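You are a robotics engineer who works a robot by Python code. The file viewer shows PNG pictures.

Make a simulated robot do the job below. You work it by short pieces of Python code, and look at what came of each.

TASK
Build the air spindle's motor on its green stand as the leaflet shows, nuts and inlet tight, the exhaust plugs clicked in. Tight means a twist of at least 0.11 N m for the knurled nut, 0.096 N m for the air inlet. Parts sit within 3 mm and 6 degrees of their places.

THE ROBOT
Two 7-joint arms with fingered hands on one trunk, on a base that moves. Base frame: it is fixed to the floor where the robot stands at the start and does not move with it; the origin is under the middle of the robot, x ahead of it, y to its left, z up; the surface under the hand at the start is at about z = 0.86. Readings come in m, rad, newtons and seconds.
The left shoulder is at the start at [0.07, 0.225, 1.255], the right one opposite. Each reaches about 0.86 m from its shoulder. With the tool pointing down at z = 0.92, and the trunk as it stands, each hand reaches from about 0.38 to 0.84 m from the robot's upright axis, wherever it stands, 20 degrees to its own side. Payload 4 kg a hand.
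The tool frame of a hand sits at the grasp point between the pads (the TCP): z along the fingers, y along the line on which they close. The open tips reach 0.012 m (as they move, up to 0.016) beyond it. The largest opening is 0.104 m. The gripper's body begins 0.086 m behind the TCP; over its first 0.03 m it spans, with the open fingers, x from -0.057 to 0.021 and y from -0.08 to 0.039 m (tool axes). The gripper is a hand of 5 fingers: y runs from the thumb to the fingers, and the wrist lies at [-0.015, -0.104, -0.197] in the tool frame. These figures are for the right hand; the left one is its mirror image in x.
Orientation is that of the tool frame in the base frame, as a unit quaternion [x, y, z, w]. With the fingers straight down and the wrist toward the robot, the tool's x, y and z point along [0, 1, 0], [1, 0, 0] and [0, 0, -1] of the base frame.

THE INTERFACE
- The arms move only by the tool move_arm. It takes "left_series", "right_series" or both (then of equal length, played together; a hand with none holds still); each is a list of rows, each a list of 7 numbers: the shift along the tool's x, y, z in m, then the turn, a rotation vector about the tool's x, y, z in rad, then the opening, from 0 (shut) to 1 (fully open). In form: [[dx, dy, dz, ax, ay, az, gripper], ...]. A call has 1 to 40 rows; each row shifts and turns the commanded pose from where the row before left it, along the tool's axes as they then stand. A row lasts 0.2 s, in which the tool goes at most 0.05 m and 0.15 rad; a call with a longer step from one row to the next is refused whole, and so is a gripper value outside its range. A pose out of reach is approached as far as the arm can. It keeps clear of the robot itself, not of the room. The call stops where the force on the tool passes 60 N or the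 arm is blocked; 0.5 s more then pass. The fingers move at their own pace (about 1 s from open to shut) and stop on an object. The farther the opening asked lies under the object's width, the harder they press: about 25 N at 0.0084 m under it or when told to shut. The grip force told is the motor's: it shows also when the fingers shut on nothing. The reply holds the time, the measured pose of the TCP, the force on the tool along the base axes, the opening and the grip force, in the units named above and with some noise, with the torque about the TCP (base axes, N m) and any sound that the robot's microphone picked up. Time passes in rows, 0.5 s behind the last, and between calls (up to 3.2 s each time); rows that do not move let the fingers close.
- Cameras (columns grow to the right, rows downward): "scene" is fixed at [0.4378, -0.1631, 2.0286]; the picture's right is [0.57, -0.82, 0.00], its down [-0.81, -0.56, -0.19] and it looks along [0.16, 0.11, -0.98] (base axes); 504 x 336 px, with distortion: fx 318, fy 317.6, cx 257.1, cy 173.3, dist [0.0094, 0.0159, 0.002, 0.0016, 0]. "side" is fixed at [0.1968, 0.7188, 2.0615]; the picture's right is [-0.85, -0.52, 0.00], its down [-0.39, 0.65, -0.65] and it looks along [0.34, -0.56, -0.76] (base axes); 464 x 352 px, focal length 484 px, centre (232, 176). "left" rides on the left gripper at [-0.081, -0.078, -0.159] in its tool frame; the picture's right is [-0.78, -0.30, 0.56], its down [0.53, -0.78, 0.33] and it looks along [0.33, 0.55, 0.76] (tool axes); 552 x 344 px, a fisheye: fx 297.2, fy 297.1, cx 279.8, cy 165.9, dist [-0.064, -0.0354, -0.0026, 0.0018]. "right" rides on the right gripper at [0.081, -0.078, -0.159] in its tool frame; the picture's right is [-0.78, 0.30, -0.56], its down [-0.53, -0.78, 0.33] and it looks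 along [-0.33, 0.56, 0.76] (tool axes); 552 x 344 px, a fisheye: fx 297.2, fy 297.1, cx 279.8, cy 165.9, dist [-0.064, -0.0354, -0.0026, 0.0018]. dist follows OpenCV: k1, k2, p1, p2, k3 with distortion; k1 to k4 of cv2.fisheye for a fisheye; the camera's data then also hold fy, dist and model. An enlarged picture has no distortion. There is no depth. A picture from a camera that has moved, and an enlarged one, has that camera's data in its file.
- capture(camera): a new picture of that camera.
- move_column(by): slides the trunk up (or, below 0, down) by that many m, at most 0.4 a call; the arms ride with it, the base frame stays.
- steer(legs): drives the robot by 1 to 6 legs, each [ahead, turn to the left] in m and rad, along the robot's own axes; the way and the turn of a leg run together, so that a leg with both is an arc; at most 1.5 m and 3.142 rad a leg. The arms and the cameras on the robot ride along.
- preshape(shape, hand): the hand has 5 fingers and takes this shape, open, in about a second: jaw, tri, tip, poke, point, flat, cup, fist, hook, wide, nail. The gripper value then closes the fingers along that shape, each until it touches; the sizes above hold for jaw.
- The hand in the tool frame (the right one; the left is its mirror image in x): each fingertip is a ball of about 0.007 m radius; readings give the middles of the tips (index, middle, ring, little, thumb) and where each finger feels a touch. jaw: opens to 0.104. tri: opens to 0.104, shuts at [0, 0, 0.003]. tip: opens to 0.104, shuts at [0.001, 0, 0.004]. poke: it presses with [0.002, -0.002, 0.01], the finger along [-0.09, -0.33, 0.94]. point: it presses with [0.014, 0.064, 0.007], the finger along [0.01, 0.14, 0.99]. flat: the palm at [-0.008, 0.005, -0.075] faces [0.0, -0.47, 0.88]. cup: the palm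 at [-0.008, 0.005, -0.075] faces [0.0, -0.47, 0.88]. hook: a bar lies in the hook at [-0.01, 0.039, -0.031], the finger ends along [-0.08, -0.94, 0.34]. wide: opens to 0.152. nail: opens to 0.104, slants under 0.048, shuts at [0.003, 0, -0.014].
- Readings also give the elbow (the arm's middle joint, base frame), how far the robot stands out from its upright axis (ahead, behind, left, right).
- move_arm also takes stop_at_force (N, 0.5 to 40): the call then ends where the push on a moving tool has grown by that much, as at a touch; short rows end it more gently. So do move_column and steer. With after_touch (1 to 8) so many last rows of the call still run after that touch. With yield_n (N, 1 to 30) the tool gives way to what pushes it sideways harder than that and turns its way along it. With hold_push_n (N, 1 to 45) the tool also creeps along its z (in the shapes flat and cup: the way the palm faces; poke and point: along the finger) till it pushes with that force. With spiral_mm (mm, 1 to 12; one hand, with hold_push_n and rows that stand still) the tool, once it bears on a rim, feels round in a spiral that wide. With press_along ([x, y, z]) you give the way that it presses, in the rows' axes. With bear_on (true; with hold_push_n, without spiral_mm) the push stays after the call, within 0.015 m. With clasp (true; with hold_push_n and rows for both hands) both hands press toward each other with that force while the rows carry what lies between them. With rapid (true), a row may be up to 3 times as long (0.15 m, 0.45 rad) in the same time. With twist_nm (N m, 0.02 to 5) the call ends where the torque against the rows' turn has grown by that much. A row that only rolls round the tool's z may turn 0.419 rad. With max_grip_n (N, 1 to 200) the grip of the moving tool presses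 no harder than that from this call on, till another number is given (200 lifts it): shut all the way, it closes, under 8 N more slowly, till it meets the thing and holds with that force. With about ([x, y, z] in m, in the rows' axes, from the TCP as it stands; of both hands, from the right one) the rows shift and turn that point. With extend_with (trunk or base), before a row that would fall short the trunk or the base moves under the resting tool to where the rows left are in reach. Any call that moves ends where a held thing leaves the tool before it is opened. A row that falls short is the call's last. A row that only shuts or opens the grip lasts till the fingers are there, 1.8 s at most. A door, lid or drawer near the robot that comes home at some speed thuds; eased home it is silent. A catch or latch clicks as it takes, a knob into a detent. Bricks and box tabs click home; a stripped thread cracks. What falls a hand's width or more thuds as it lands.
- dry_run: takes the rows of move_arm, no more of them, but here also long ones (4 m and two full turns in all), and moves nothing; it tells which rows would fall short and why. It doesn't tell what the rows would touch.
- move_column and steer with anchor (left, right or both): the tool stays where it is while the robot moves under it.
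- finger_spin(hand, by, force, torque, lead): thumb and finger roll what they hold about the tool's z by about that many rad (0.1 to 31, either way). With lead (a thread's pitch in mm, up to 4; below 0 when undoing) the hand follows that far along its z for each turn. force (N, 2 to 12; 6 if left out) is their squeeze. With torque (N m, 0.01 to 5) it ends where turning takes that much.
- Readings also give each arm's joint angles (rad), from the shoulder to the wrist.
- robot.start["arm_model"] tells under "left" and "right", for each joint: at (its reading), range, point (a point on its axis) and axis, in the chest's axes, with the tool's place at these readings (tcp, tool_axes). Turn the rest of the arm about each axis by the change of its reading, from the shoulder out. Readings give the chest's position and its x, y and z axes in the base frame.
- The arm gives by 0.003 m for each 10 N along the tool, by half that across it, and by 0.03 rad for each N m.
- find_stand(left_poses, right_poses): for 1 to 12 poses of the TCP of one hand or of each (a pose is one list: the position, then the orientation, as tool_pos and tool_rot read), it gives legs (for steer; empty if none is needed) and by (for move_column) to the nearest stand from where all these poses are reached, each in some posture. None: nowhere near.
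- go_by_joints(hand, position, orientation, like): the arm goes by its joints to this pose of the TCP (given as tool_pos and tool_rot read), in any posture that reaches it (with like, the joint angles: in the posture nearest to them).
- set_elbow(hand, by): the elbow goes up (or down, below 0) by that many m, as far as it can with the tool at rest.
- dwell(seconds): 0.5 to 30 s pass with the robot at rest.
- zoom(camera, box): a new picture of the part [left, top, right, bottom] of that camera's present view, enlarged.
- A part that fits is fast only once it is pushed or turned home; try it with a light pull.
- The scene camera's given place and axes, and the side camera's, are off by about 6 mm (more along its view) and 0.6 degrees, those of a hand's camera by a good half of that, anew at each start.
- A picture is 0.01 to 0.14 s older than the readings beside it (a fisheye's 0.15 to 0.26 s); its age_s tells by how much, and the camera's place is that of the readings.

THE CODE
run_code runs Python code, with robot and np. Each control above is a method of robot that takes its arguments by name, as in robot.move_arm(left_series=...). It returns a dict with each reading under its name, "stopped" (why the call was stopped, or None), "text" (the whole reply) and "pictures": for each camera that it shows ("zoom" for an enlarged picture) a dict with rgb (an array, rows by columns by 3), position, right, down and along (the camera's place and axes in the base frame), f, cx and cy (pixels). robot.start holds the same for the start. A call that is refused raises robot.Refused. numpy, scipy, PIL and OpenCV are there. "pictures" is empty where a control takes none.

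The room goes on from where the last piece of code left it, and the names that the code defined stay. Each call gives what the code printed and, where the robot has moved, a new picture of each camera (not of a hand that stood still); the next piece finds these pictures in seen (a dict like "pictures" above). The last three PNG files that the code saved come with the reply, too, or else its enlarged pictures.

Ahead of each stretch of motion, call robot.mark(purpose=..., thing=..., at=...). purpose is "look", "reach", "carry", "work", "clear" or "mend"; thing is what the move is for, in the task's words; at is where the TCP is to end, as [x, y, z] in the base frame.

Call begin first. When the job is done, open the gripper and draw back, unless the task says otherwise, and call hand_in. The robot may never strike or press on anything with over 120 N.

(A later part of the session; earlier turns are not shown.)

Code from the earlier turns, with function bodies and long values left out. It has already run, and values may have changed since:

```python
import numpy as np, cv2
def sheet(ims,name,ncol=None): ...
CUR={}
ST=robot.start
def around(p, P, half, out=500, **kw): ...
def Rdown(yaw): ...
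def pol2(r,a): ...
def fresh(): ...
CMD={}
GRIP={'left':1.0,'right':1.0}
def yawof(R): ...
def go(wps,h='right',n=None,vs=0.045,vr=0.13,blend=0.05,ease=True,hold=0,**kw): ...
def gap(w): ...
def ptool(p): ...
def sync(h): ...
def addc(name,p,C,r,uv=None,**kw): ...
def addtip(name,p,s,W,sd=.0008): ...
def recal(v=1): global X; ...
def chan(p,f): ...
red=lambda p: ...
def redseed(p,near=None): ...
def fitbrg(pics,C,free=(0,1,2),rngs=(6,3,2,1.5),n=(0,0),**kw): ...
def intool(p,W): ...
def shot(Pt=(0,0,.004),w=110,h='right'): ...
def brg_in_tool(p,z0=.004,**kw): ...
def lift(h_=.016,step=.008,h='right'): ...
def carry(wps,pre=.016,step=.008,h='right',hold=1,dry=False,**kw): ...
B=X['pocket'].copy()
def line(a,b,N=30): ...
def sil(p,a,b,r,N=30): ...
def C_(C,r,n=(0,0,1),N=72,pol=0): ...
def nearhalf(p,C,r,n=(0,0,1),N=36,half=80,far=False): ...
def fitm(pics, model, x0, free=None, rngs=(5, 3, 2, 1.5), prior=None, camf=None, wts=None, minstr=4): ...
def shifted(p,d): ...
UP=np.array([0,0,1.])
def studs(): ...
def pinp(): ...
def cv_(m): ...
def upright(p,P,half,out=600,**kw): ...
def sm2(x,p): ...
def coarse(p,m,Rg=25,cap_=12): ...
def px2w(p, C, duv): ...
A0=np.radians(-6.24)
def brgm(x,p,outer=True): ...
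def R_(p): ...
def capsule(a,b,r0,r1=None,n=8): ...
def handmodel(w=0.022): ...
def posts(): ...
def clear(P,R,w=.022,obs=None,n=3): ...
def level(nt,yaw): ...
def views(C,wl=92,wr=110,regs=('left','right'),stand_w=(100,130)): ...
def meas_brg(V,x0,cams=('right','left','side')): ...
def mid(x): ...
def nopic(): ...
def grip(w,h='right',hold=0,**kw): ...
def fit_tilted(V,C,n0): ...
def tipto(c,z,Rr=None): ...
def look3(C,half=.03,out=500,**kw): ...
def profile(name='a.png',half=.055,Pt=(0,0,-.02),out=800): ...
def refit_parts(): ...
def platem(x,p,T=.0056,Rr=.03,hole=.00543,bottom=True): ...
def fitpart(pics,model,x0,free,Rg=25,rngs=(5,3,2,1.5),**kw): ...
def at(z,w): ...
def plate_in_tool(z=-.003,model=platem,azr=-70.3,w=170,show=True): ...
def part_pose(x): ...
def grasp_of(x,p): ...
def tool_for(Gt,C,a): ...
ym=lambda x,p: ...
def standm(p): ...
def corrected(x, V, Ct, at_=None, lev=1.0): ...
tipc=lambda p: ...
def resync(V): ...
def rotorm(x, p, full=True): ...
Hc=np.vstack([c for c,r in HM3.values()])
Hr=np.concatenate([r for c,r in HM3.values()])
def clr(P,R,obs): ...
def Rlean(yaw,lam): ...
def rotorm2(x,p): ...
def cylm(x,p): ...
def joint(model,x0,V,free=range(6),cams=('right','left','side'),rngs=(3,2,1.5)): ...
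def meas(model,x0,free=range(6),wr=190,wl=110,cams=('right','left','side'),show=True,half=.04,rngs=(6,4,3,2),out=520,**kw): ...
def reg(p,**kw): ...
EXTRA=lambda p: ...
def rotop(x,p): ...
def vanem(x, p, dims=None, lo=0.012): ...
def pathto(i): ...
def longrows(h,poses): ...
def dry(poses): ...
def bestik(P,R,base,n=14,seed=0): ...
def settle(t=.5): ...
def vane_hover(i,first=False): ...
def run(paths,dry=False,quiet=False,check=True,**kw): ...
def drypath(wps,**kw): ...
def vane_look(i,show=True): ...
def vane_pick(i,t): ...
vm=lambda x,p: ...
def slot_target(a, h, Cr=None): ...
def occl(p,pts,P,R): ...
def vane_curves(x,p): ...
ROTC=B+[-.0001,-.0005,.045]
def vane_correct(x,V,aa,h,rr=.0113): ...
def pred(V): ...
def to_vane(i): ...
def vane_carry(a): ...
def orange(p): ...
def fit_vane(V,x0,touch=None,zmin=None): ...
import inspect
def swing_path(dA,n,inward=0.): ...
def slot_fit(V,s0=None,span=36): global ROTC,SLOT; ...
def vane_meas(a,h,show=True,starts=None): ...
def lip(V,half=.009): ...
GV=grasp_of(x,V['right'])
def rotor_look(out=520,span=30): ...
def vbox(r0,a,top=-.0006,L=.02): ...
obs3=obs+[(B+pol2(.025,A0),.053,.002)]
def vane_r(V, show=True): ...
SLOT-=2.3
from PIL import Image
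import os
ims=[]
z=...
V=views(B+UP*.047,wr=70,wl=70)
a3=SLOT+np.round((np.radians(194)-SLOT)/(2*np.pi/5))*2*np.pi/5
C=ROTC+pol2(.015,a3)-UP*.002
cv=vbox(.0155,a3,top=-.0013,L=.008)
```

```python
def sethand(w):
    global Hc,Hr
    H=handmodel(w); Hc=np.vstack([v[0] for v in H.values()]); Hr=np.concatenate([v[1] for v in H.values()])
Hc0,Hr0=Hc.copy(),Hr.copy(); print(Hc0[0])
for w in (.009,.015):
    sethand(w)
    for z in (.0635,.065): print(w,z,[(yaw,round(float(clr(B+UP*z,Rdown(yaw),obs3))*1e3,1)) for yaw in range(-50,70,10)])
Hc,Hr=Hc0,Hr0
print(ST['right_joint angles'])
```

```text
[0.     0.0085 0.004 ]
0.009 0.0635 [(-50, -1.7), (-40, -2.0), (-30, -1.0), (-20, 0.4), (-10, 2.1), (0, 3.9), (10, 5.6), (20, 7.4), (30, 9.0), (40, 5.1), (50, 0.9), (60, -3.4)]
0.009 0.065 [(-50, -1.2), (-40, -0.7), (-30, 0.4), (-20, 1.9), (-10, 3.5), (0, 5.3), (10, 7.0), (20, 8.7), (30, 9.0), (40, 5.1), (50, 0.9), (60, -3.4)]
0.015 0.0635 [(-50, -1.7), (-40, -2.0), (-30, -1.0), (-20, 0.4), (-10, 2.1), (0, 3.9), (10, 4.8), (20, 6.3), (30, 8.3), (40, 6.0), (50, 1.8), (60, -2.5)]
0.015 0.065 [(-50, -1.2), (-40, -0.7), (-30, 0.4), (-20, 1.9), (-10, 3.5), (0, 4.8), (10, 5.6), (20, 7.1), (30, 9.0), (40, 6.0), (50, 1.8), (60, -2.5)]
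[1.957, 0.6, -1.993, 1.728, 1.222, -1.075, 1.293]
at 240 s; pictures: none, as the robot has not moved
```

```python
def stroke(y0,y1,av0,av1,bias=.0007,z=.065,f=4,n=10):
    # open swing to y0, pinch, lean toward av0, turn to y1 while drifting away from av1
    c0=np.r_[B[:2],B[2]+z]; off=np.array([.0005,0,0])
    Pk=lambda yaw,b: c0+b-Rdown(yaw)@off
    robot.mark(purpose='reach',thing='rotor shaft',at=list(c0))
    go([(Pk(y0,0),Rdown(y0),gap(.016))],hold=1,stop_at_force=4,quiet=True)
    V=views(B+UP*.055,wr=92,wl=92); P,R=ptool(V['right']); print('shaft in tool',R.T@(ROTC+UP*.016-P)*1e3); resync(V)
    robot.mark(purpose='work',thing='rotor (turn the empty slots clear of the studs)',at=list(c0))
    b0=pol2(bias,av0); b1=-pol2(bias,av1)
    pth=[(Pk(y0,ROTC*[1,1,0]-B*[1,1,0]),Rdown(y0),gap(.016))]+[(Pk(y0,ROTC*[1,1,0]-B*[1,1,0]),Rdown(y0),0.)]*3+[(Pk(y0,b0),Rdown(y0),0.)]*2
    pth+=[(Pk(y0+(y1-y0)*k/n,b0+(b1-b0)*k/n),Rdown(y0+(y1-y0)*k/n),0.) for k in range(1,n+1)]; pth+=[pth[-1]]*2
    return run({'right':pth},max_grip_n=f,stop_at_force=5)
V=views(B+UP*.055,wr=92,wl=92); resync(V); GRIP['right']=gap(.014)
r=stroke(-15,45,np.radians(50),np.radians(110))
SLOT+=np.radians(58); V=rotor_look(span=36); vane_r(V)
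```

```text
shaft in tool [0.5971 0.2373 3.6366]
right P [0.7493 0.2844 1.0321] yaw 44.9 err [-0.3  2.2  2.2] [ 0.21 -0.09 -0.13] F [-0.3, -0.1, -0.6] T [0.01, 0.0, -0.02] gap 0.0026 ff 4.1 cz 1.196 right_mean force: [-0.2, 0.0, 0.03] right_touch: [[0.0007, 0.0041, 0.0048], -, -, -, [-0.0001, -0.0048, 0.0039]] right joints allow a turn about the tool's z of: [2.618, -2.094]
slots [ 43.3 115.3 187.3 259.3 331.3] [(0.3, 64, 85), (0.55, 96, 140), (0.34, 93, 117)] [ 0.46 -0.27 45.  ]
{187: [('right', np.float64(12.3), np.float64(19.5))], 259: [('right', np.float64(15.1), np.float64(18.1)), ('side', np.float64(6.2), np.float64(8.1))], 331: [], 43: [('right', np.float64(12.6), np.float64(13.8))], 115: [('right', np.float64(10.1), np.float64(18.8)), ('side', np.float64(9.1), np.float64(17.8))]}
at 246 s; pictures: scene, right, side, a.png
```

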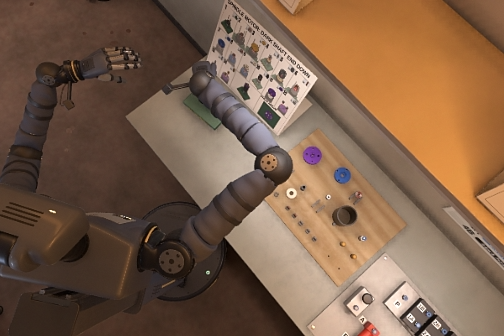

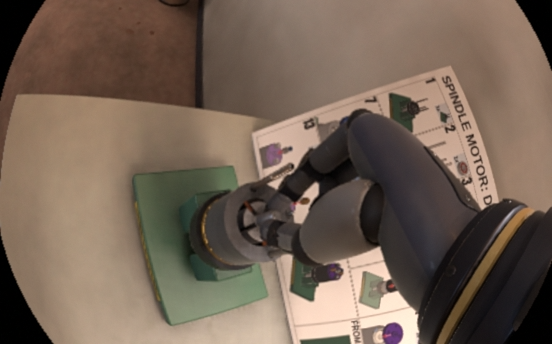

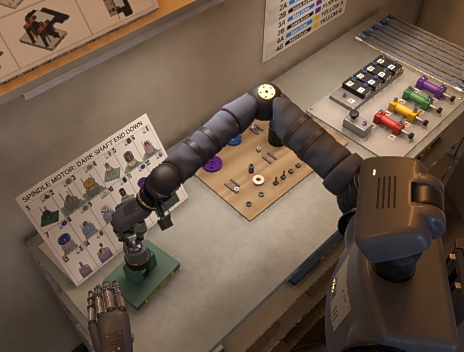

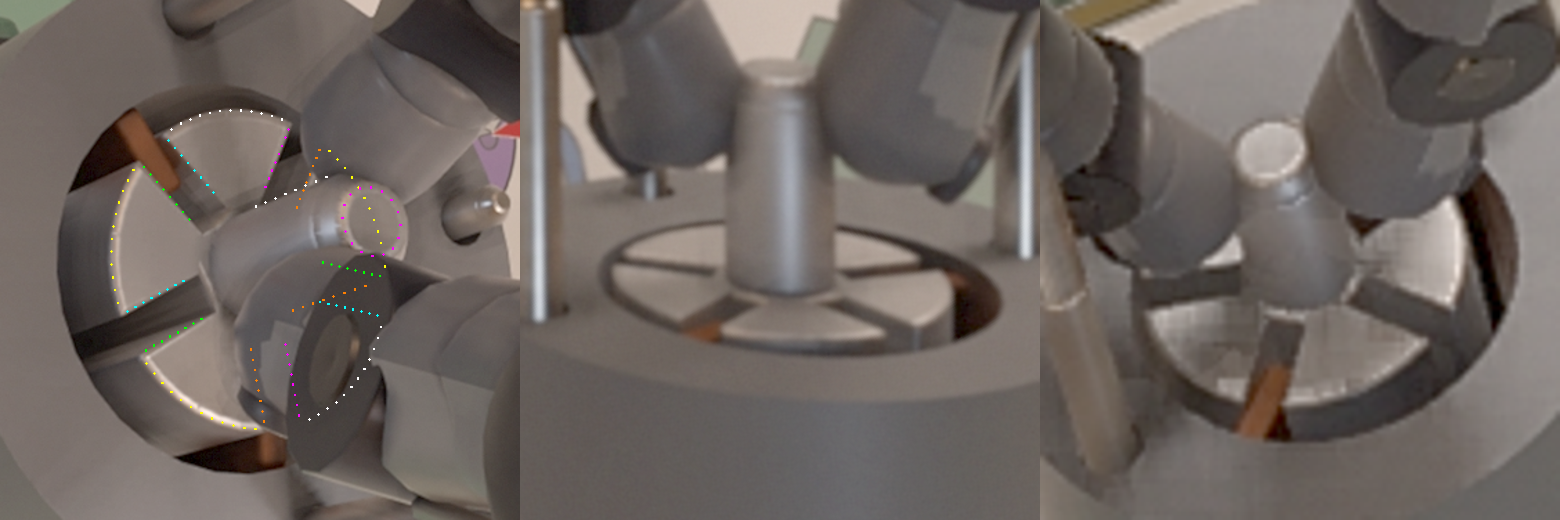

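```python
def turn_only(y0,y1,b,z=.065,n=9):
    c0=np.r_[B[:2],B[2]+z]; off=np.array([.0005,0,0]); Pk=lambda yaw,b: c0+b-Rdown(yaw)@off
    return [(Pk(y0+(y1-y0)*k/n,b),Rdown(y0+(y1-y0)*k/n),0.) for k in range(1,n+1)]
def stroke(y0,y1,b,z=.065,f=4):
    c0=np.r_[B[:2],B[2]+z]; off=np.array([.0005,0,0]); Pk=lambda yaw,b: c0+b-Rdown(yaw)@off
    g=gap(.0155); P,R=CMD['right']; e=(ROTC-B)*[1,1,0]; ya=yawof(R)
    pth=[(P,R,g)]*2+[(Pk(ya+(y0-ya)*k/5,e),Rdown(ya+(y0-ya)*k/5),g) for k in range(1,6)]+[(Pk(y0,e),Rdown(y0),g)]+[(Pk(y0,e),Rdown(y0),0.)]*3
    pth+=turn_only(y0,y1,b,z); pth+=[pth[-1]]*2
    return run({'right':pth},max_grip_n=f,stop_at_force=5)
NB=pol2(.0011,A0)
resync(V)
robot.mark(purpose='work',thing='rotor (turn it so that the bore pushes the vanes in)',at=list(B+UP*.065))
pth=turn_only(45,-14,NB); r=run({'right':pth+[pth[-1]]*2},max_grip_n=4,stop_at_force=5)
SLOT-=np.radians(62); V=rotor_look(span=24); vane_r(V); resync(V)
if not r['stopped']:
    r=stroke(44,-14,NB); SLOT-=np.radians(62); V=rotor_look(span=24); vane_r(V)
```

```text
right P [0.7478 0.2816 1.0327] yaw -14.2 err [-2.2 -1.   2.8] [-0.43 -0.19 -0.22] F [0.1, -0.2, 0.9] T [0.0, 0.0, 0.02] gap 0.002 ff 3.8 cz 1.1949 right_mean force: [0.07, -0.42, 0.48] right_touch: [[0.0018, 0.004, 0.0041], -, -, -, [0.0001, -0.0059, 0.0022]] right joints allow a turn about the tool's z of: [1.571, -3.142]
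slots [  1.5  73.5 145.5 217.5 289.5] [(0.54, 42, 62), (0.31, 67, 88), (0.52, 89, 114)] [-0.72 -0.42 45.  ]
{146: [('side', np.float64(15.3), np.float64(17.1))], 218: [('side', np.float64(9.5), np.float64(18.2))], 290: [], 2: [('right', np.float64(13.2), np.float64(21.4)), ('side', np.float64(7.8), np.float64(17.5))], 74: [('right', np.float64(8.9), np.float64(17.5)), ('side', np.float64(6.4), np.float64(17.2))]}
right P [0.749  0.2821 1.0326] yaw -13.8 err [-1.  -0.5  2.7] [0.   0.   0.19] F [0.1, 1.0, -0.5] T [-0.02, -0.01, 0.04] gap 0.003 ff 3.9 cz 1.1957 right_mean force: [0.15, 0.4, -0.34] right_touch: [[0.001, 0.0043, 0.0049], -, -, -, [0.0003, -0.0067, 0.0046]] right joints allow a turn about the tool's z of: [1.571, -3.142]
slots [ 28.4 100.4 172.4 244.4 316.4] [(0.39, 46, 64), (0.49, 80, 109), (0.18, 112, 124)] [-0.13 -0.72 45.  ]
{100: [], 172: [('right', np.float64(11.2), np.float64(19.3)), ('side', np.float64(9.1), np.float64(18.3))], 244: [('right', np.float64(13.9), np.float64(15.2)), ('side', np.float64(15.8), np.float64(18.3))], 316: [], 28: [('right', np.float64(4.9), np.float64(17.4)), ('side', np.float64(6.5), np.float64(17.4))]}
at 254 s; pictures: scene, right, side, a.png
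```

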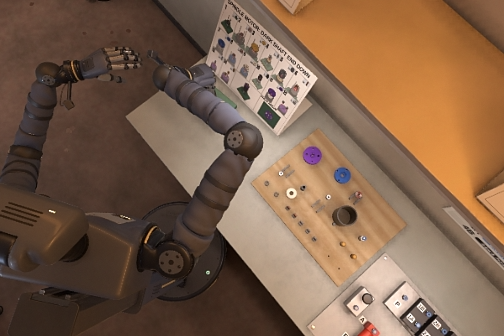

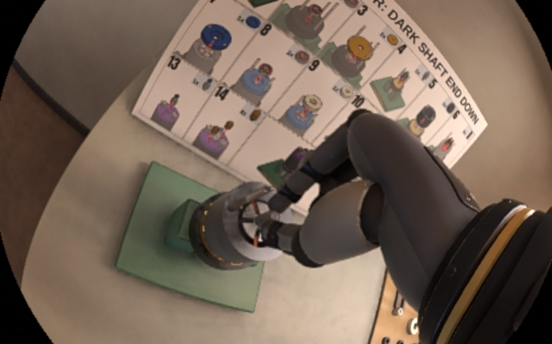

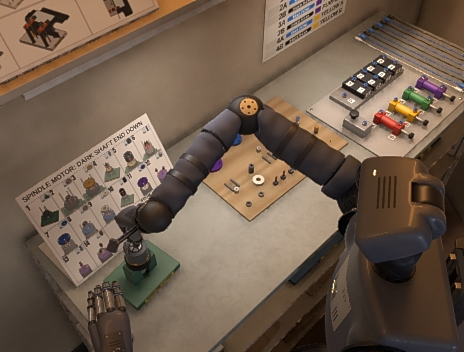

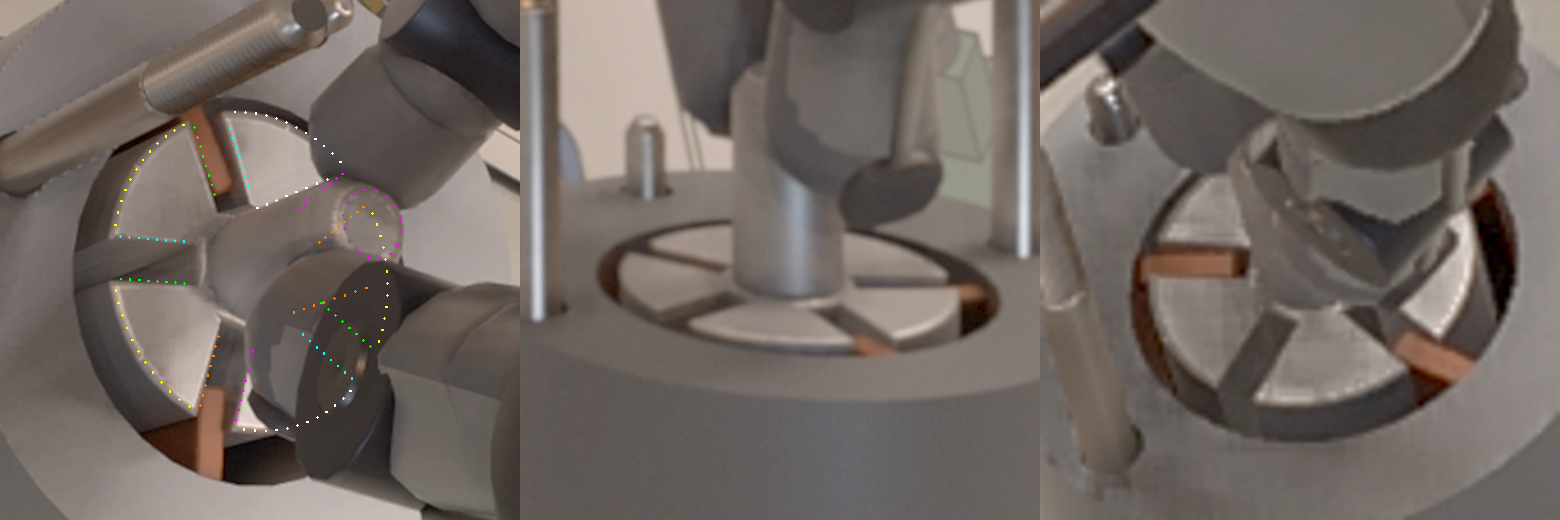

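```python
def regrip(y0,z=.065,f=4):
    c0=np.r_[B[:2],B[2]+z]; off=np.array([.0005,0,0]); Pk=lambda yaw,b: c0+b-Rdown(yaw)@off
    g=gap(.0155); P,R=CMD['right']; e=(ROTC-B)*[1,1,0]; ya=yawof(R)
    pth=[(P,R,g)]*2+[(Pk(ya+(y0-ya)*k/5,e),Rdown(ya+(y0-ya)*k/5),g) for k in range(1,6)]+[(Pk(y0,e),Rdown(y0),g)]+[(Pk(y0,e),Rdown(y0),0.)]*3
    return run({'right':pth},max_grip_n=f,stop_at_force=5,quiet=True)
resync(V); r=regrip(44)
pth=turn_only(44,-14,NB,n=38); r=run({'right':pth+[pth[-1]]*2},stop_at_force=5)
SLOT-=np.radians(50); V=rotor_look(span=24); vane_r(V); resync(V)
```

```text
right P [0.7499 0.2824 1.0303] yaw -14.3 err [-0.1 -0.2  0.4] [ 0.16 -0.02 -0.29] F [-1.0, -0.3, -0.1] T [-0.01, 0.03, 0.01] gap 0.0029 ff 2.6 cz 1.1956 right_mean force: [-0.78, -0.97, -0.13] right_touch: [[0.0018, 0.0039, 0.003], -, -, -, [0.001, -0.0054, 0.0027]] right joints allow a turn about the tool's z of: [1.571, -3.142]
slots [ 31.8 103.8 175.8 247.8 319.8] [(0.41, 19, 27), (0.42, 39, 50), (0.55, 44, 67)] [ 0.21 -0.92 45.  ]
{32: [('right', np.float64(7.4), np.float64(16.8)), ('side', np.float64(8.8), np.float64(10.4))], 104: [], 176: [('right', np.float64(15.4), np.float64(19.5))], 248: [], 320: []}
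at 267 s; pictures: scene, side, a.png
```

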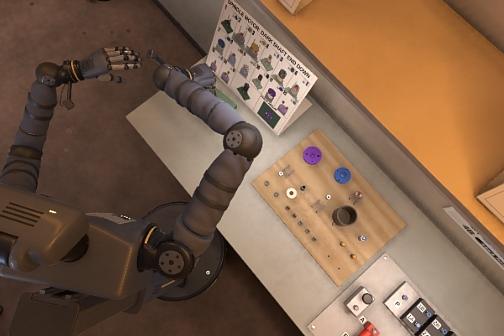

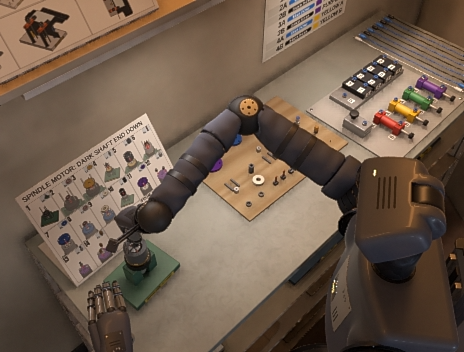

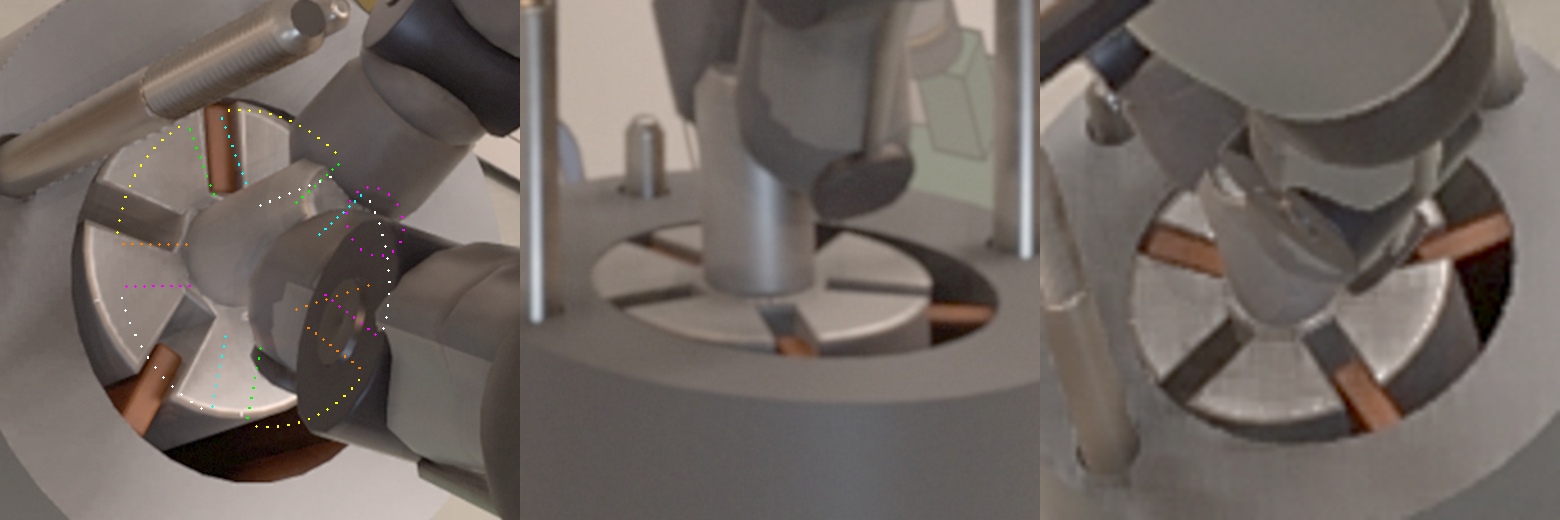

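```python
best=None
for s in range(0,72,8):
    xr_,q0=fitm(list(V.values()),rotop,np.r_[B+[.0005,.0025,.045],np.radians(s),0.01,0.05],rngs=(6,4,3,2,1.5)); sc=sum(q[1] for q in q0)
    if best is None or sc>best[0]: best=(sc,xr_,q0)
sc,xr_,q0=best; print(q0,(xr_[:3]-B)*1e3,np.sort((np.degrees(xr_[3])+72*np.arange(5))%360),np.degrees(xr_[4:6]))
P,R=ptool(V['right']); print((P-B)*1e3, ST['right_fingertips'])
C=B+UP*.047; sheet([around(V['right'],C,.024,520,gam=.6,curves=cv_(rotop(xr_,V['right']))),upright(V['left'],C,.024,520,gam=.55,curves=cv_(rotop(xr_,V['left']))),around(V['side'],C,.024,520,gam=.55,curves=cv_(rotop(xr_,V['side'])))],'a.png')
```

```text
[(0.77, 22, 46), (0.27, 104, 127), (0.42, 101, 136)] [ 0.6263  1.9147 45.3509] [ 12.6038  84.6038 156.6038 228.6038 300.6038] [0.1709 1.8403]
[ 1.3128 -1.0971 63.8242] [[0.0007, 0.0063, 0.0032], [-0.0093, -0.0026, -0.053], [-0.0256, -0.0054, -0.0607], [-0.0359, -0.007, -0.0667], [-0.0009, -0.008, 0.0025]]
at 267 s; pictures: a.png
```

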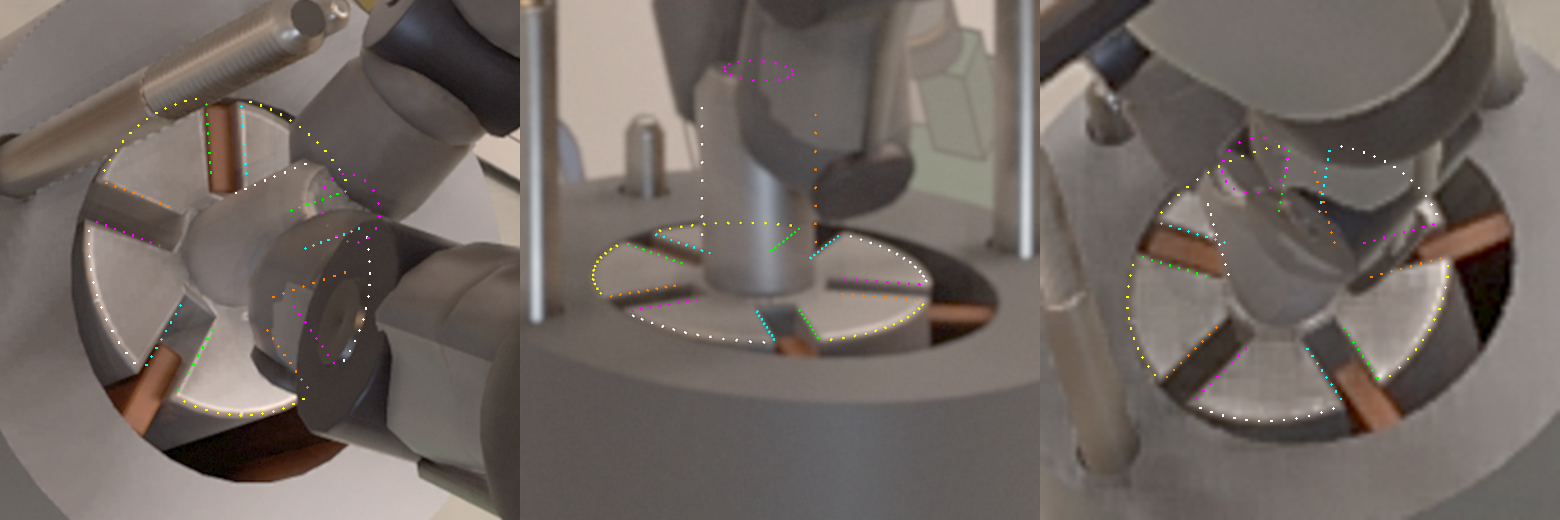

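```python
robot.mark(purpose='mend',thing='rotor shaft',at=list(B+UP*.063))
P,R=CMD['right']; g=gap(.018); c0=B+UP*.063
pth=[(P,R,g)]*3+[(P+(c0-P)*k/5,Rdown(-14+49*k/5),g) for k in range(1,6)]; pth+=[pth[-1]]*2
r=run({'right':pth},stop_at_force=5)
SLOT=np.radians(12.6); ROTC=B+UP*.045; V=rotor_look(span=12); vane_r(V); P,R=ptool(V['right']); print(R.T@(ROTC+UP*.0145-P)*1e3)
```

```text
right P [0.7482 0.2858 1.0292] yaw 35.0 err [-0.8  2.6  1.3] [ 0.1  -0.05 -0.03] F [0.0, 0.4, 0.3] T [0.0, 0.0, -0.03] gap 0.0177 ff 0.0 cz 1.1958 right_mean force: [0.12, 0.13, -0.34] right joints allow a turn about the tool's z of: [2.443, -2.269]
slots [ 12.6  84.6 156.6 228.6 300.6] [(0.49, 50, 81), (0.55, 84, 131), (0.3, 123, 147)] [-0.08  0.65 45.  ]
{13: [('right', np.float64(14.2), np.float64(16.0)), ('side', np.float64(7.0), np.float64(15.8))], 85: [('side', np.float64(7.7), np.float64(14.5))], 157: [('right', np.float64(10.4), np.float64(18.9)), ('side', np.float64(9.1), np.float64(18.0))], 229: [('side', np.float64(5.8), np.float64(18.4))], 301: [('side', np.float64(12.5), np.float64(15.9))]}
[ 0.2608 -0.8014  3.5795]
at 270 s; pictures: scene, right, side, a.png
```

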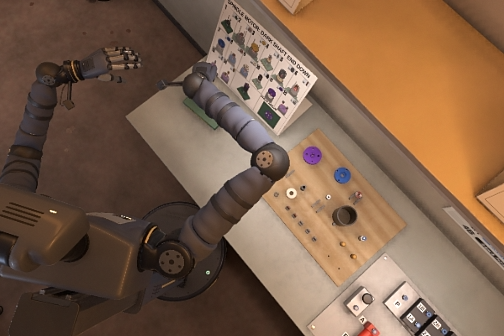

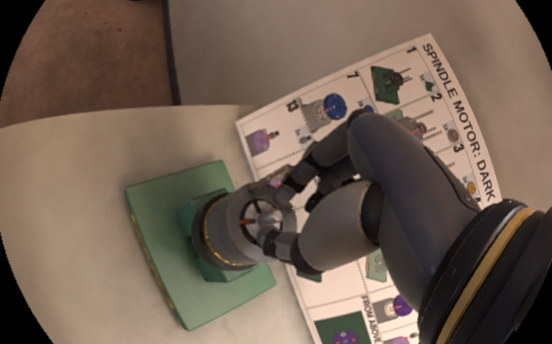

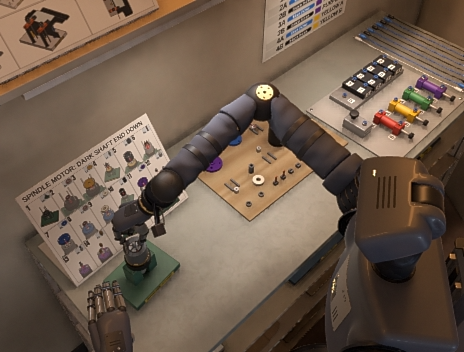

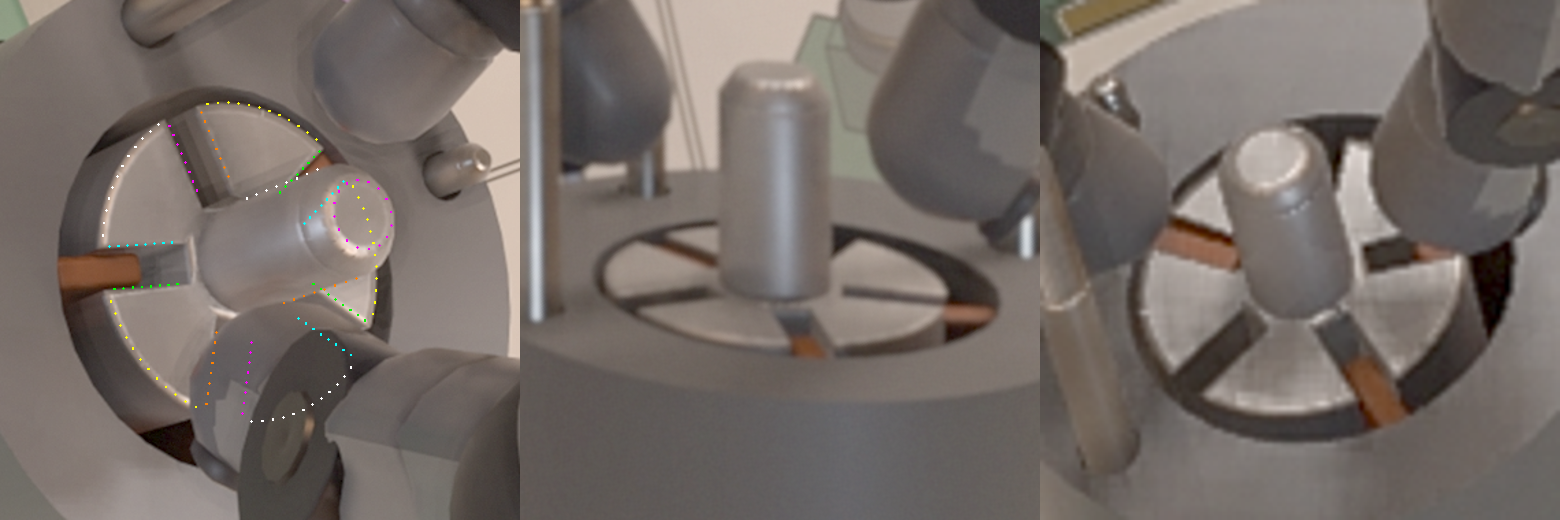

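```python
resync(V); robot.mark(purpose='work',thing='rotor (turn the empty slots clear of the studs)',at=list(B+UP*.063))
P,R=CMD['right']; y0=yawof(R); c0=np.r_[ROTC[:2],P[2]]; off=np.array([.0004,0,0])
Pk=lambda yaw,e=0: c0+e-Rdown(yaw)@off
pth=[(Pk(y0),Rdown(y0),gap(.014))]+[(Pk(y0),Rdown(y0),0.)]*3+[(Pk(y0-19*k/4,(B-ROTC)*[1,1,0]*k/4),Rdown(y0-19*k/4),0.) for k in range(1,5)]; pth+=[pth[-1]]*2
r=run({'right':pth},max_grip_n=4,stop_at_force=5)
SLOT-=np.radians(18); V=rotor_look(span=18); vane_r(V)
```

```text
right P [0.749  0.2837 1.0307] yaw 16.1 err [-0.1  0.9  2.7] [ 0.5  -0.09 -0.  ] F [1.2, 0.2, 2.1] T [0.02, 0.0, 0.0] gap 0.005 ff 4.1 cz 1.1957 right_mean force: [1.07, 0.32, 2.64] right_touch: [[0.0007, 0.0049, 0.0034], -, -, -, [-0.0003, -0.0053, 0.0027]] right joints allow a turn about the tool's z of: [2.269, -2.618]
slots [  7.2  79.2 151.2 223.2 295.2] [(0.37, 65, 81), (0.56, 66, 111), (0.35, 90, 108)] [-0.49 -0.7  45.  ]
{7: [('right', np.float64(8.7), np.float64(11.4)), ('side', np.float64(7.2), np.float64(10.9))], 79: [('right', np.float64(15.4), np.float64(16.7)), ('side', np.float64(7.4), np.float64(17.6))], 151: [('right', np.float64(10.5), np.float64(18.9)), ('side', np.float64(9.4), np.float64(18.1))], 223: [('right', np.float64(15.2), np.float64(18.0))], 295: []}
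at 272 s; pictures: scene, right, side, a.png
```

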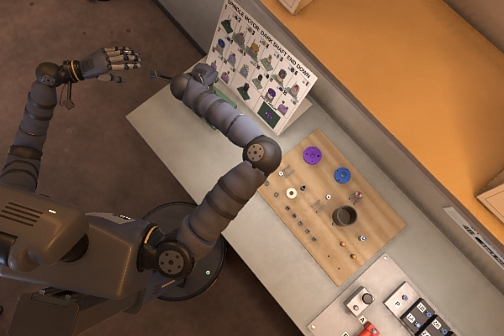

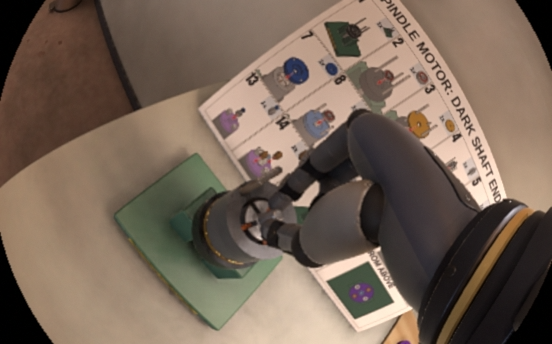

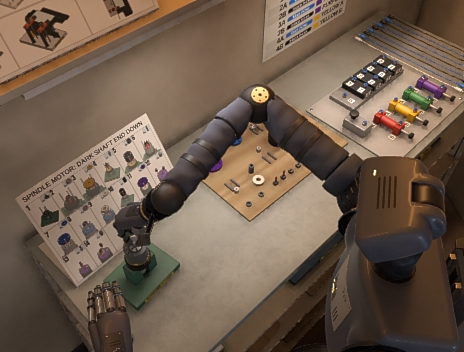

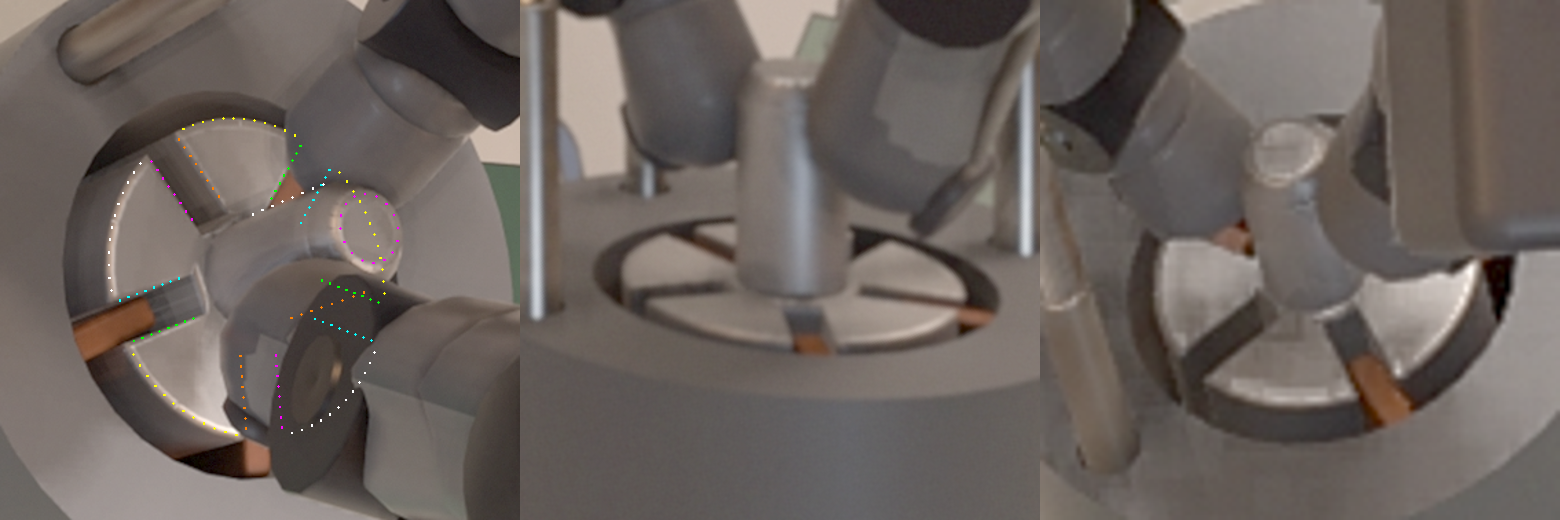

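```python
P,R=CMD['right']; y0=yawof(R); c0=P+R@off
pth=[(c0+UP*.001*min(1,k/2)-Rdown(y0-14*k/4)@off,Rdown(y0-14*k/4),0.) for k in range(1,5)]; pth+=[pth[-1]]*2
r=run({'right':pth},stop_at_force=5)
SLOT-=np.radians(12); V=rotor_look(span=18); vane_r(V)
```

```text
right P [0.7488 0.2839 1.0312] yaw 1.8 err [-0.2  1.1  2.2] [ 0.16  0.   -0.32] F [-0.3, 1.5, 0.4] T [-0.03, -0.01, 0.0] gap 0.0053 ff 2.9 cz 1.1949 right_mean force: [0.45, 0.17, 0.82] right_touch: [[-0.0012, 0.0036, 0.0049], -, -, -, [-0.0001, -0.0054, 0.0023]] right joints allow a turn about the tool's z of: [1.92, -2.793]
slots [  2.6  74.6 146.6 218.6 290.6] [(0.36, 23, 31), (0.51, 45, 58), (0.62, 24, 44)] [-0.7 -0.4 45. ]
{3: [], 75: [('right', np.float64(14.6), np.float64(16.9))], 147: [('right', np.float64(14.9), np.float64(18.4)), ('side', np.float64(15.8), np.float64(17.1))], 219: [('side', np.float64(12.9), np.float64(17.9))], 291: []}
at 274 s; pictures: scene, right, side, a.png
```

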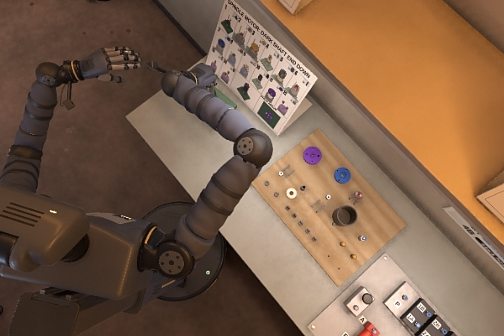

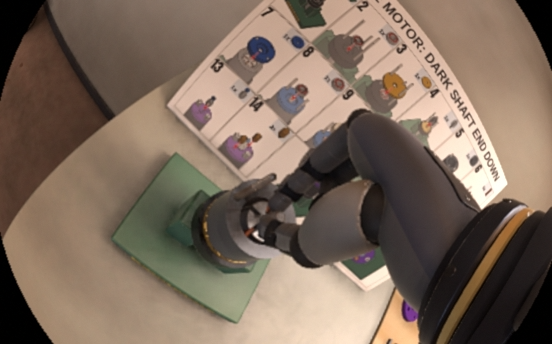

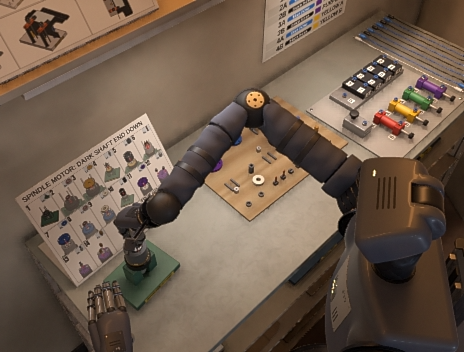

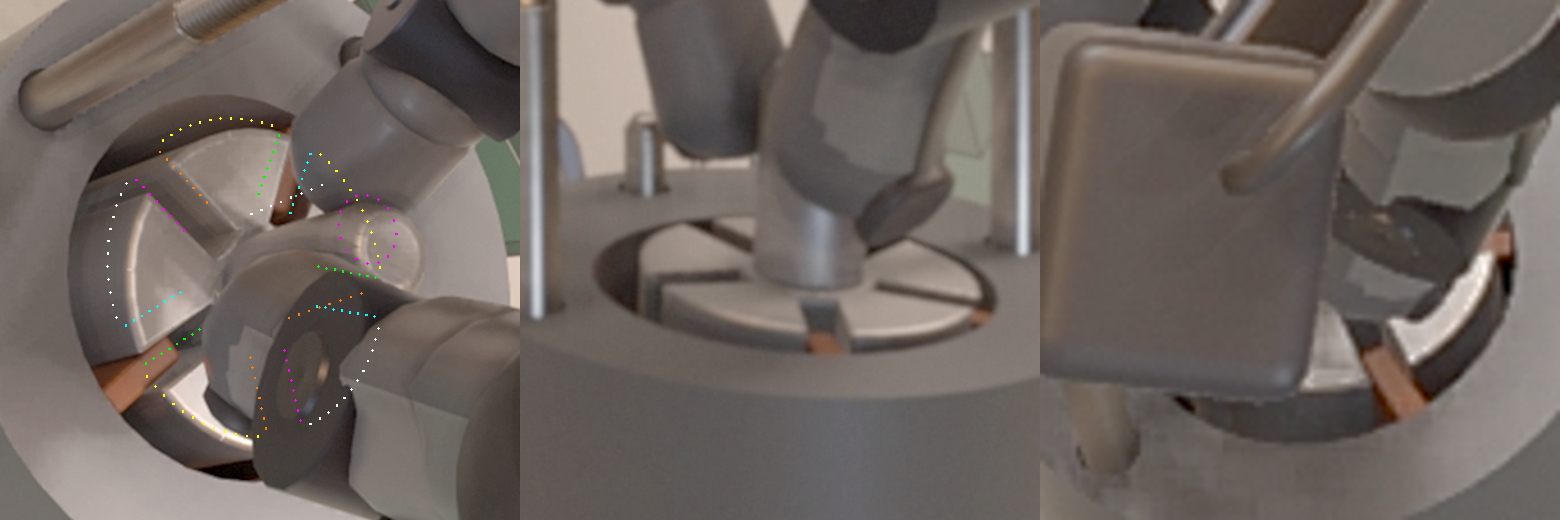

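```python
robot.mark(purpose='clear',thing='rotor shaft',at=list(B+UP*.115))
P,R=CMD['right']; g=gap(.018)
r=run({'right':[(P,R,g)]*3+[(P+UP*z,R,g) for z in (.008,.022,.038,.05,.05,.05)]},stop_at_force=5)
SLOT=np.radians(7); ROTC=B+UP*.045; V=rotor_look(span=12); vane_r(V)
```

```text
right P [0.7489 0.283  1.0813] yaw 1.8 err [-0.1  0.2  2.3] [ 0.16  0.   -0.32] F [0.0, 0.1, 0.3] T [-0.03, 0.02, 0.02] gap 0.0174 ff 0.1 cz 1.1968 right_mean force: [0.67, -0.1, -0.01] right joints allow a turn about the tool's z of: [1.745, -2.793]
slots [  6.4  78.4 150.4 222.4 294.4] [(0.47, 84, 125), (0.57, 81, 126), (0.29, 141, 154)] [-0.41 -0.53 45.  ]
{6: [('right', np.float64(6.8), np.float64(16.8)), ('side', np.float64(7.3), np.float64(17.5))], 78: [('right', np.float64(16.5), np.float64(17.8)), ('side', np.float64(7.1), np.float64(17.3))], 150: [('right', np.float64(10.3), np.float64(19.0)), ('side', np.float64(8.9), np.float64(17.8))], 222: [('right', np.float64(5.9), np.float64(18.4)), ('side', np.float64(6.0), np.float64(18.0))], 294: [('side', np.float64(11.7), np.float64(15.1))]}
at 278 s; pictures: scene, right, side, a.png
```

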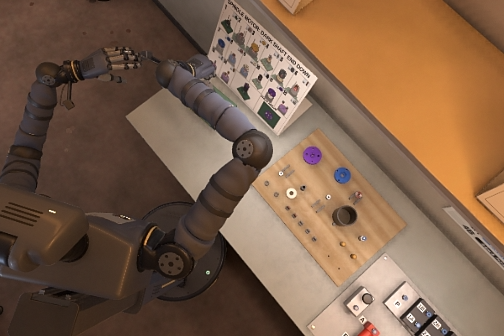

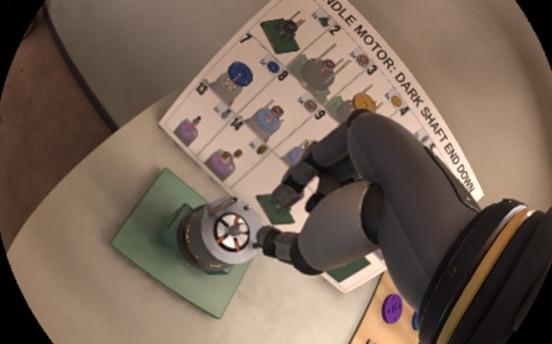

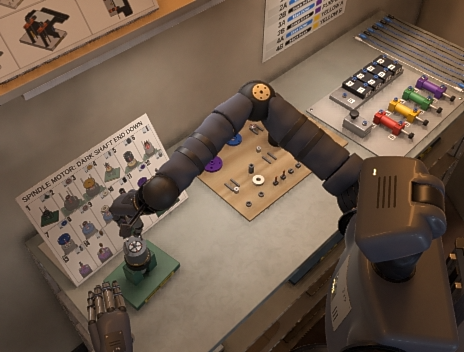

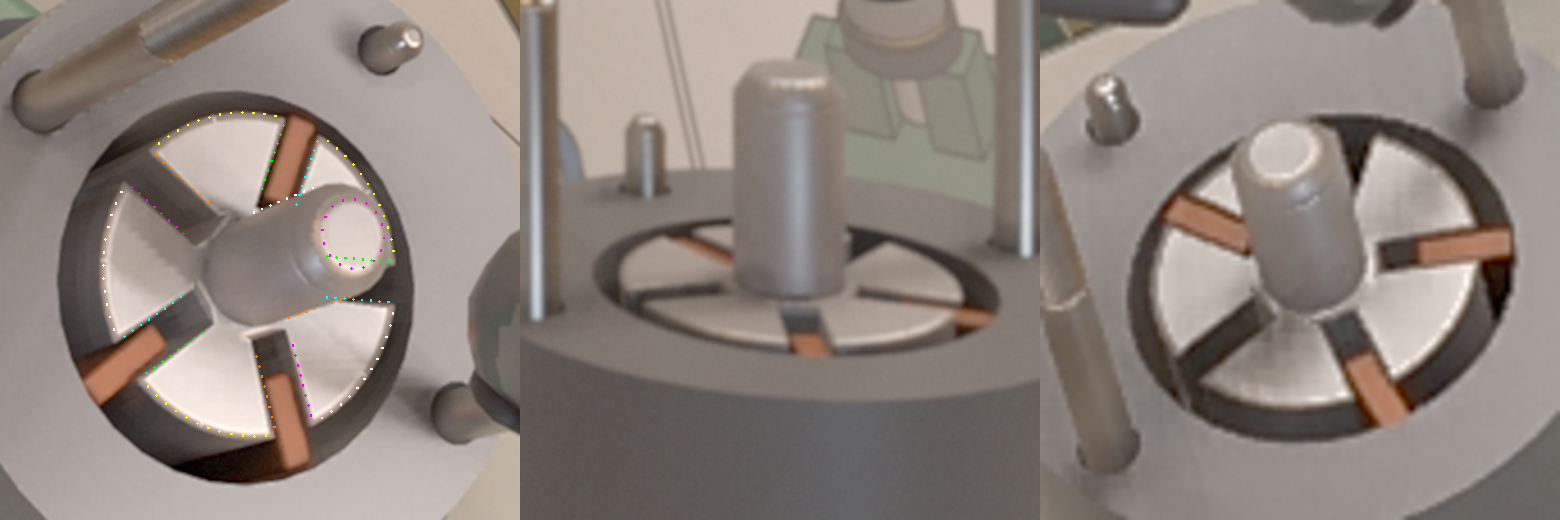

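```python
exec(inspect.getsource(vane_pick).replace('def vane_pick(i,t):','def vane_pick(i,t,xo=.0005):').replace('t2[0]-.0005','t2[0]-xo'))
P,R=ptool(V['right']); CMD['right']=(P,R)
r=to_vane(1); t=vane_look(1,show=True)
```

```text
right P [ 0.5782 -0.2293  0.9264] yaw -14.6 err [-0.5 -2.   2.8] [0.02 0.16 0.07] F [0.1, 0.0, 0.0] T [-0.01, 0.03, -0.02] gap 0.0133 ff 0.0 cz 1.1968 right_mean force: [-0.12, 0.12, -0.76] right joints allow a turn about the tool's z of: [1.92, -3.84]
[(0.17, 41, 45)] in tool [ 2.1758 -0.4673 17.4114] az 77.60147564578311
at 281 s; pictures: scene, right, side, a.png
```

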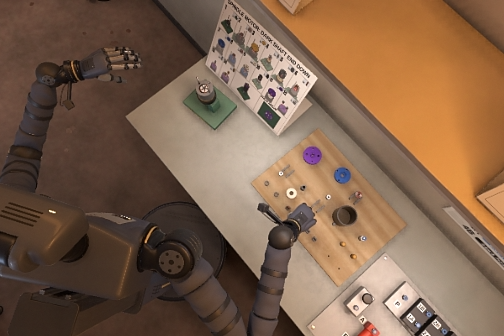

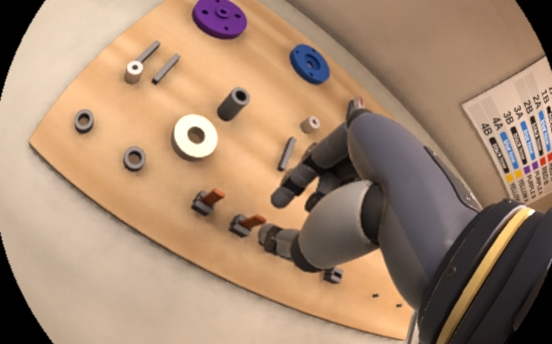

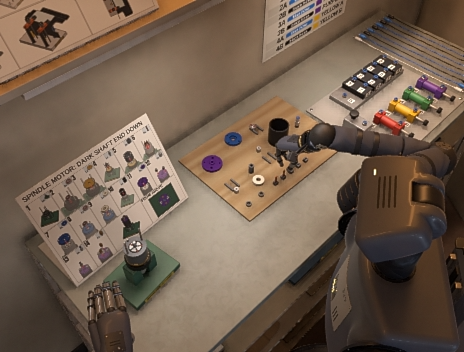

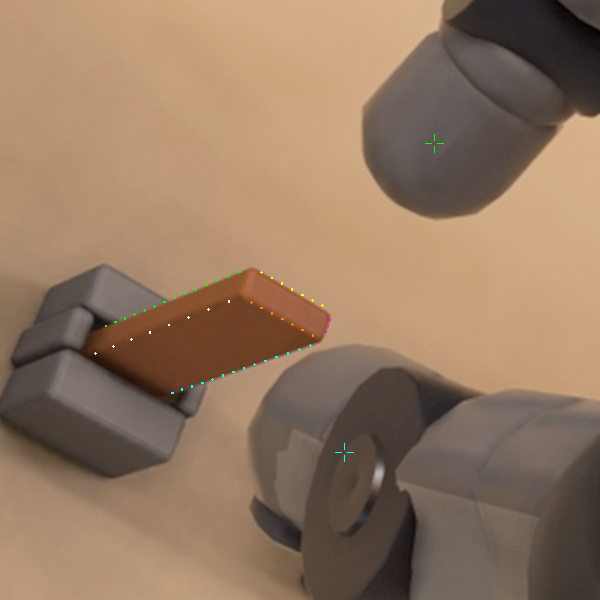

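```python
r=vane_pick(1,t,xo=-.0008)
tt=r['right_touch']; print(tt)
if tt[0] is not None and tt[4] is not None and abs(tt[0][1]-tt[4][1])>.0012:
    sync('right'); GV=(np.array([-.0008,.0018,-.001]),GV[1])
    a=np.radians(294.4); r=vane_carry(a); x,V,aa=vane_meas(a,.005,starts=(0,-.002,.002,-.004))
```

```text
corr [0.7843 2.8742 0.    ]
right P [ 0.5782 -0.2245  0.9081] yaw -14.7 err [-1.3 -0.1  2.2] [ 0.02  0.16 -0.  ] F [0.6, 0.4, -0.8] T [0.0, -0.03, 0.02] gap 0.0001 ff 5.1 cz 1.1963 right_mean force: [0.18, 0.01, 0.08] right_touch: [[0.0013, 0.0013, 0.0039], -, -, -, [0.0001, -0.0022, 0.0023]] right joints allow a turn about the tool's z of: [1.92, -3.84]
[0.001, 0.0067, 0.0041] [-0.0003, -0.0068, 0.0032]
[[0.0013, 0.0013, 0.0039], None, None, None, [0.0001, -0.0022, 0.0023]]
clearance 1.4327943074331417 19.307742293546966
right P [0.7485 0.2709 1.051 ] yaw 19.1 err [-2.9 -1.6 -0.3] [-0.12 -0.22 -0.24] F [0.2, 0.0, 0.1] T [0.03, -0.01, -0.01] gap 0.0001 ff 4.9 cz 1.1959 right_mean force: [0.03, 0.17, 0.13] right_touch: [[0.0014, 0.0019, 0.0038], -, -, -, [0.0008, -0.002, 0.0032]] right joints allow a turn about the tool's z of: [2.269, -3.491]
slots [  6.  78. 150. 222. 294.] [(0.47, 96, 131), (0.62, 75, 139), (0.58, 99, 154)] [-0.72 -0.4  45.  ]
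0 [(0.17, 25, 26), (0.19, 32, 36), (0.2, 28, 31)] [-5.9 -0.7]
-0.002 [(0.17, 25, 26), (0.19, 32, 36), (0.2, 28, 31)] [-5.9 -0.7]
0.002 [(0.22, 21, 25), (0.07, 29, 33), (0.19, 24, 25)] [-7.8  0.9]
-0.004 [(0.16, 23, 26), (0.17, 32, 36), (0.23, 28, 30)] [-5.8 -0.7]
slot 294.0 [(0.17, 25, 26), (0.19, 32, 36), (0.2, 28, 31)] bottom r,t,h [14.42  0.21  2.6 ] daz -0.1 tilt [-5.9 -0.7] top in tool [-2.7  0.1 -1.7]
at 288 s; pictures: scene, right, side, a.png
```

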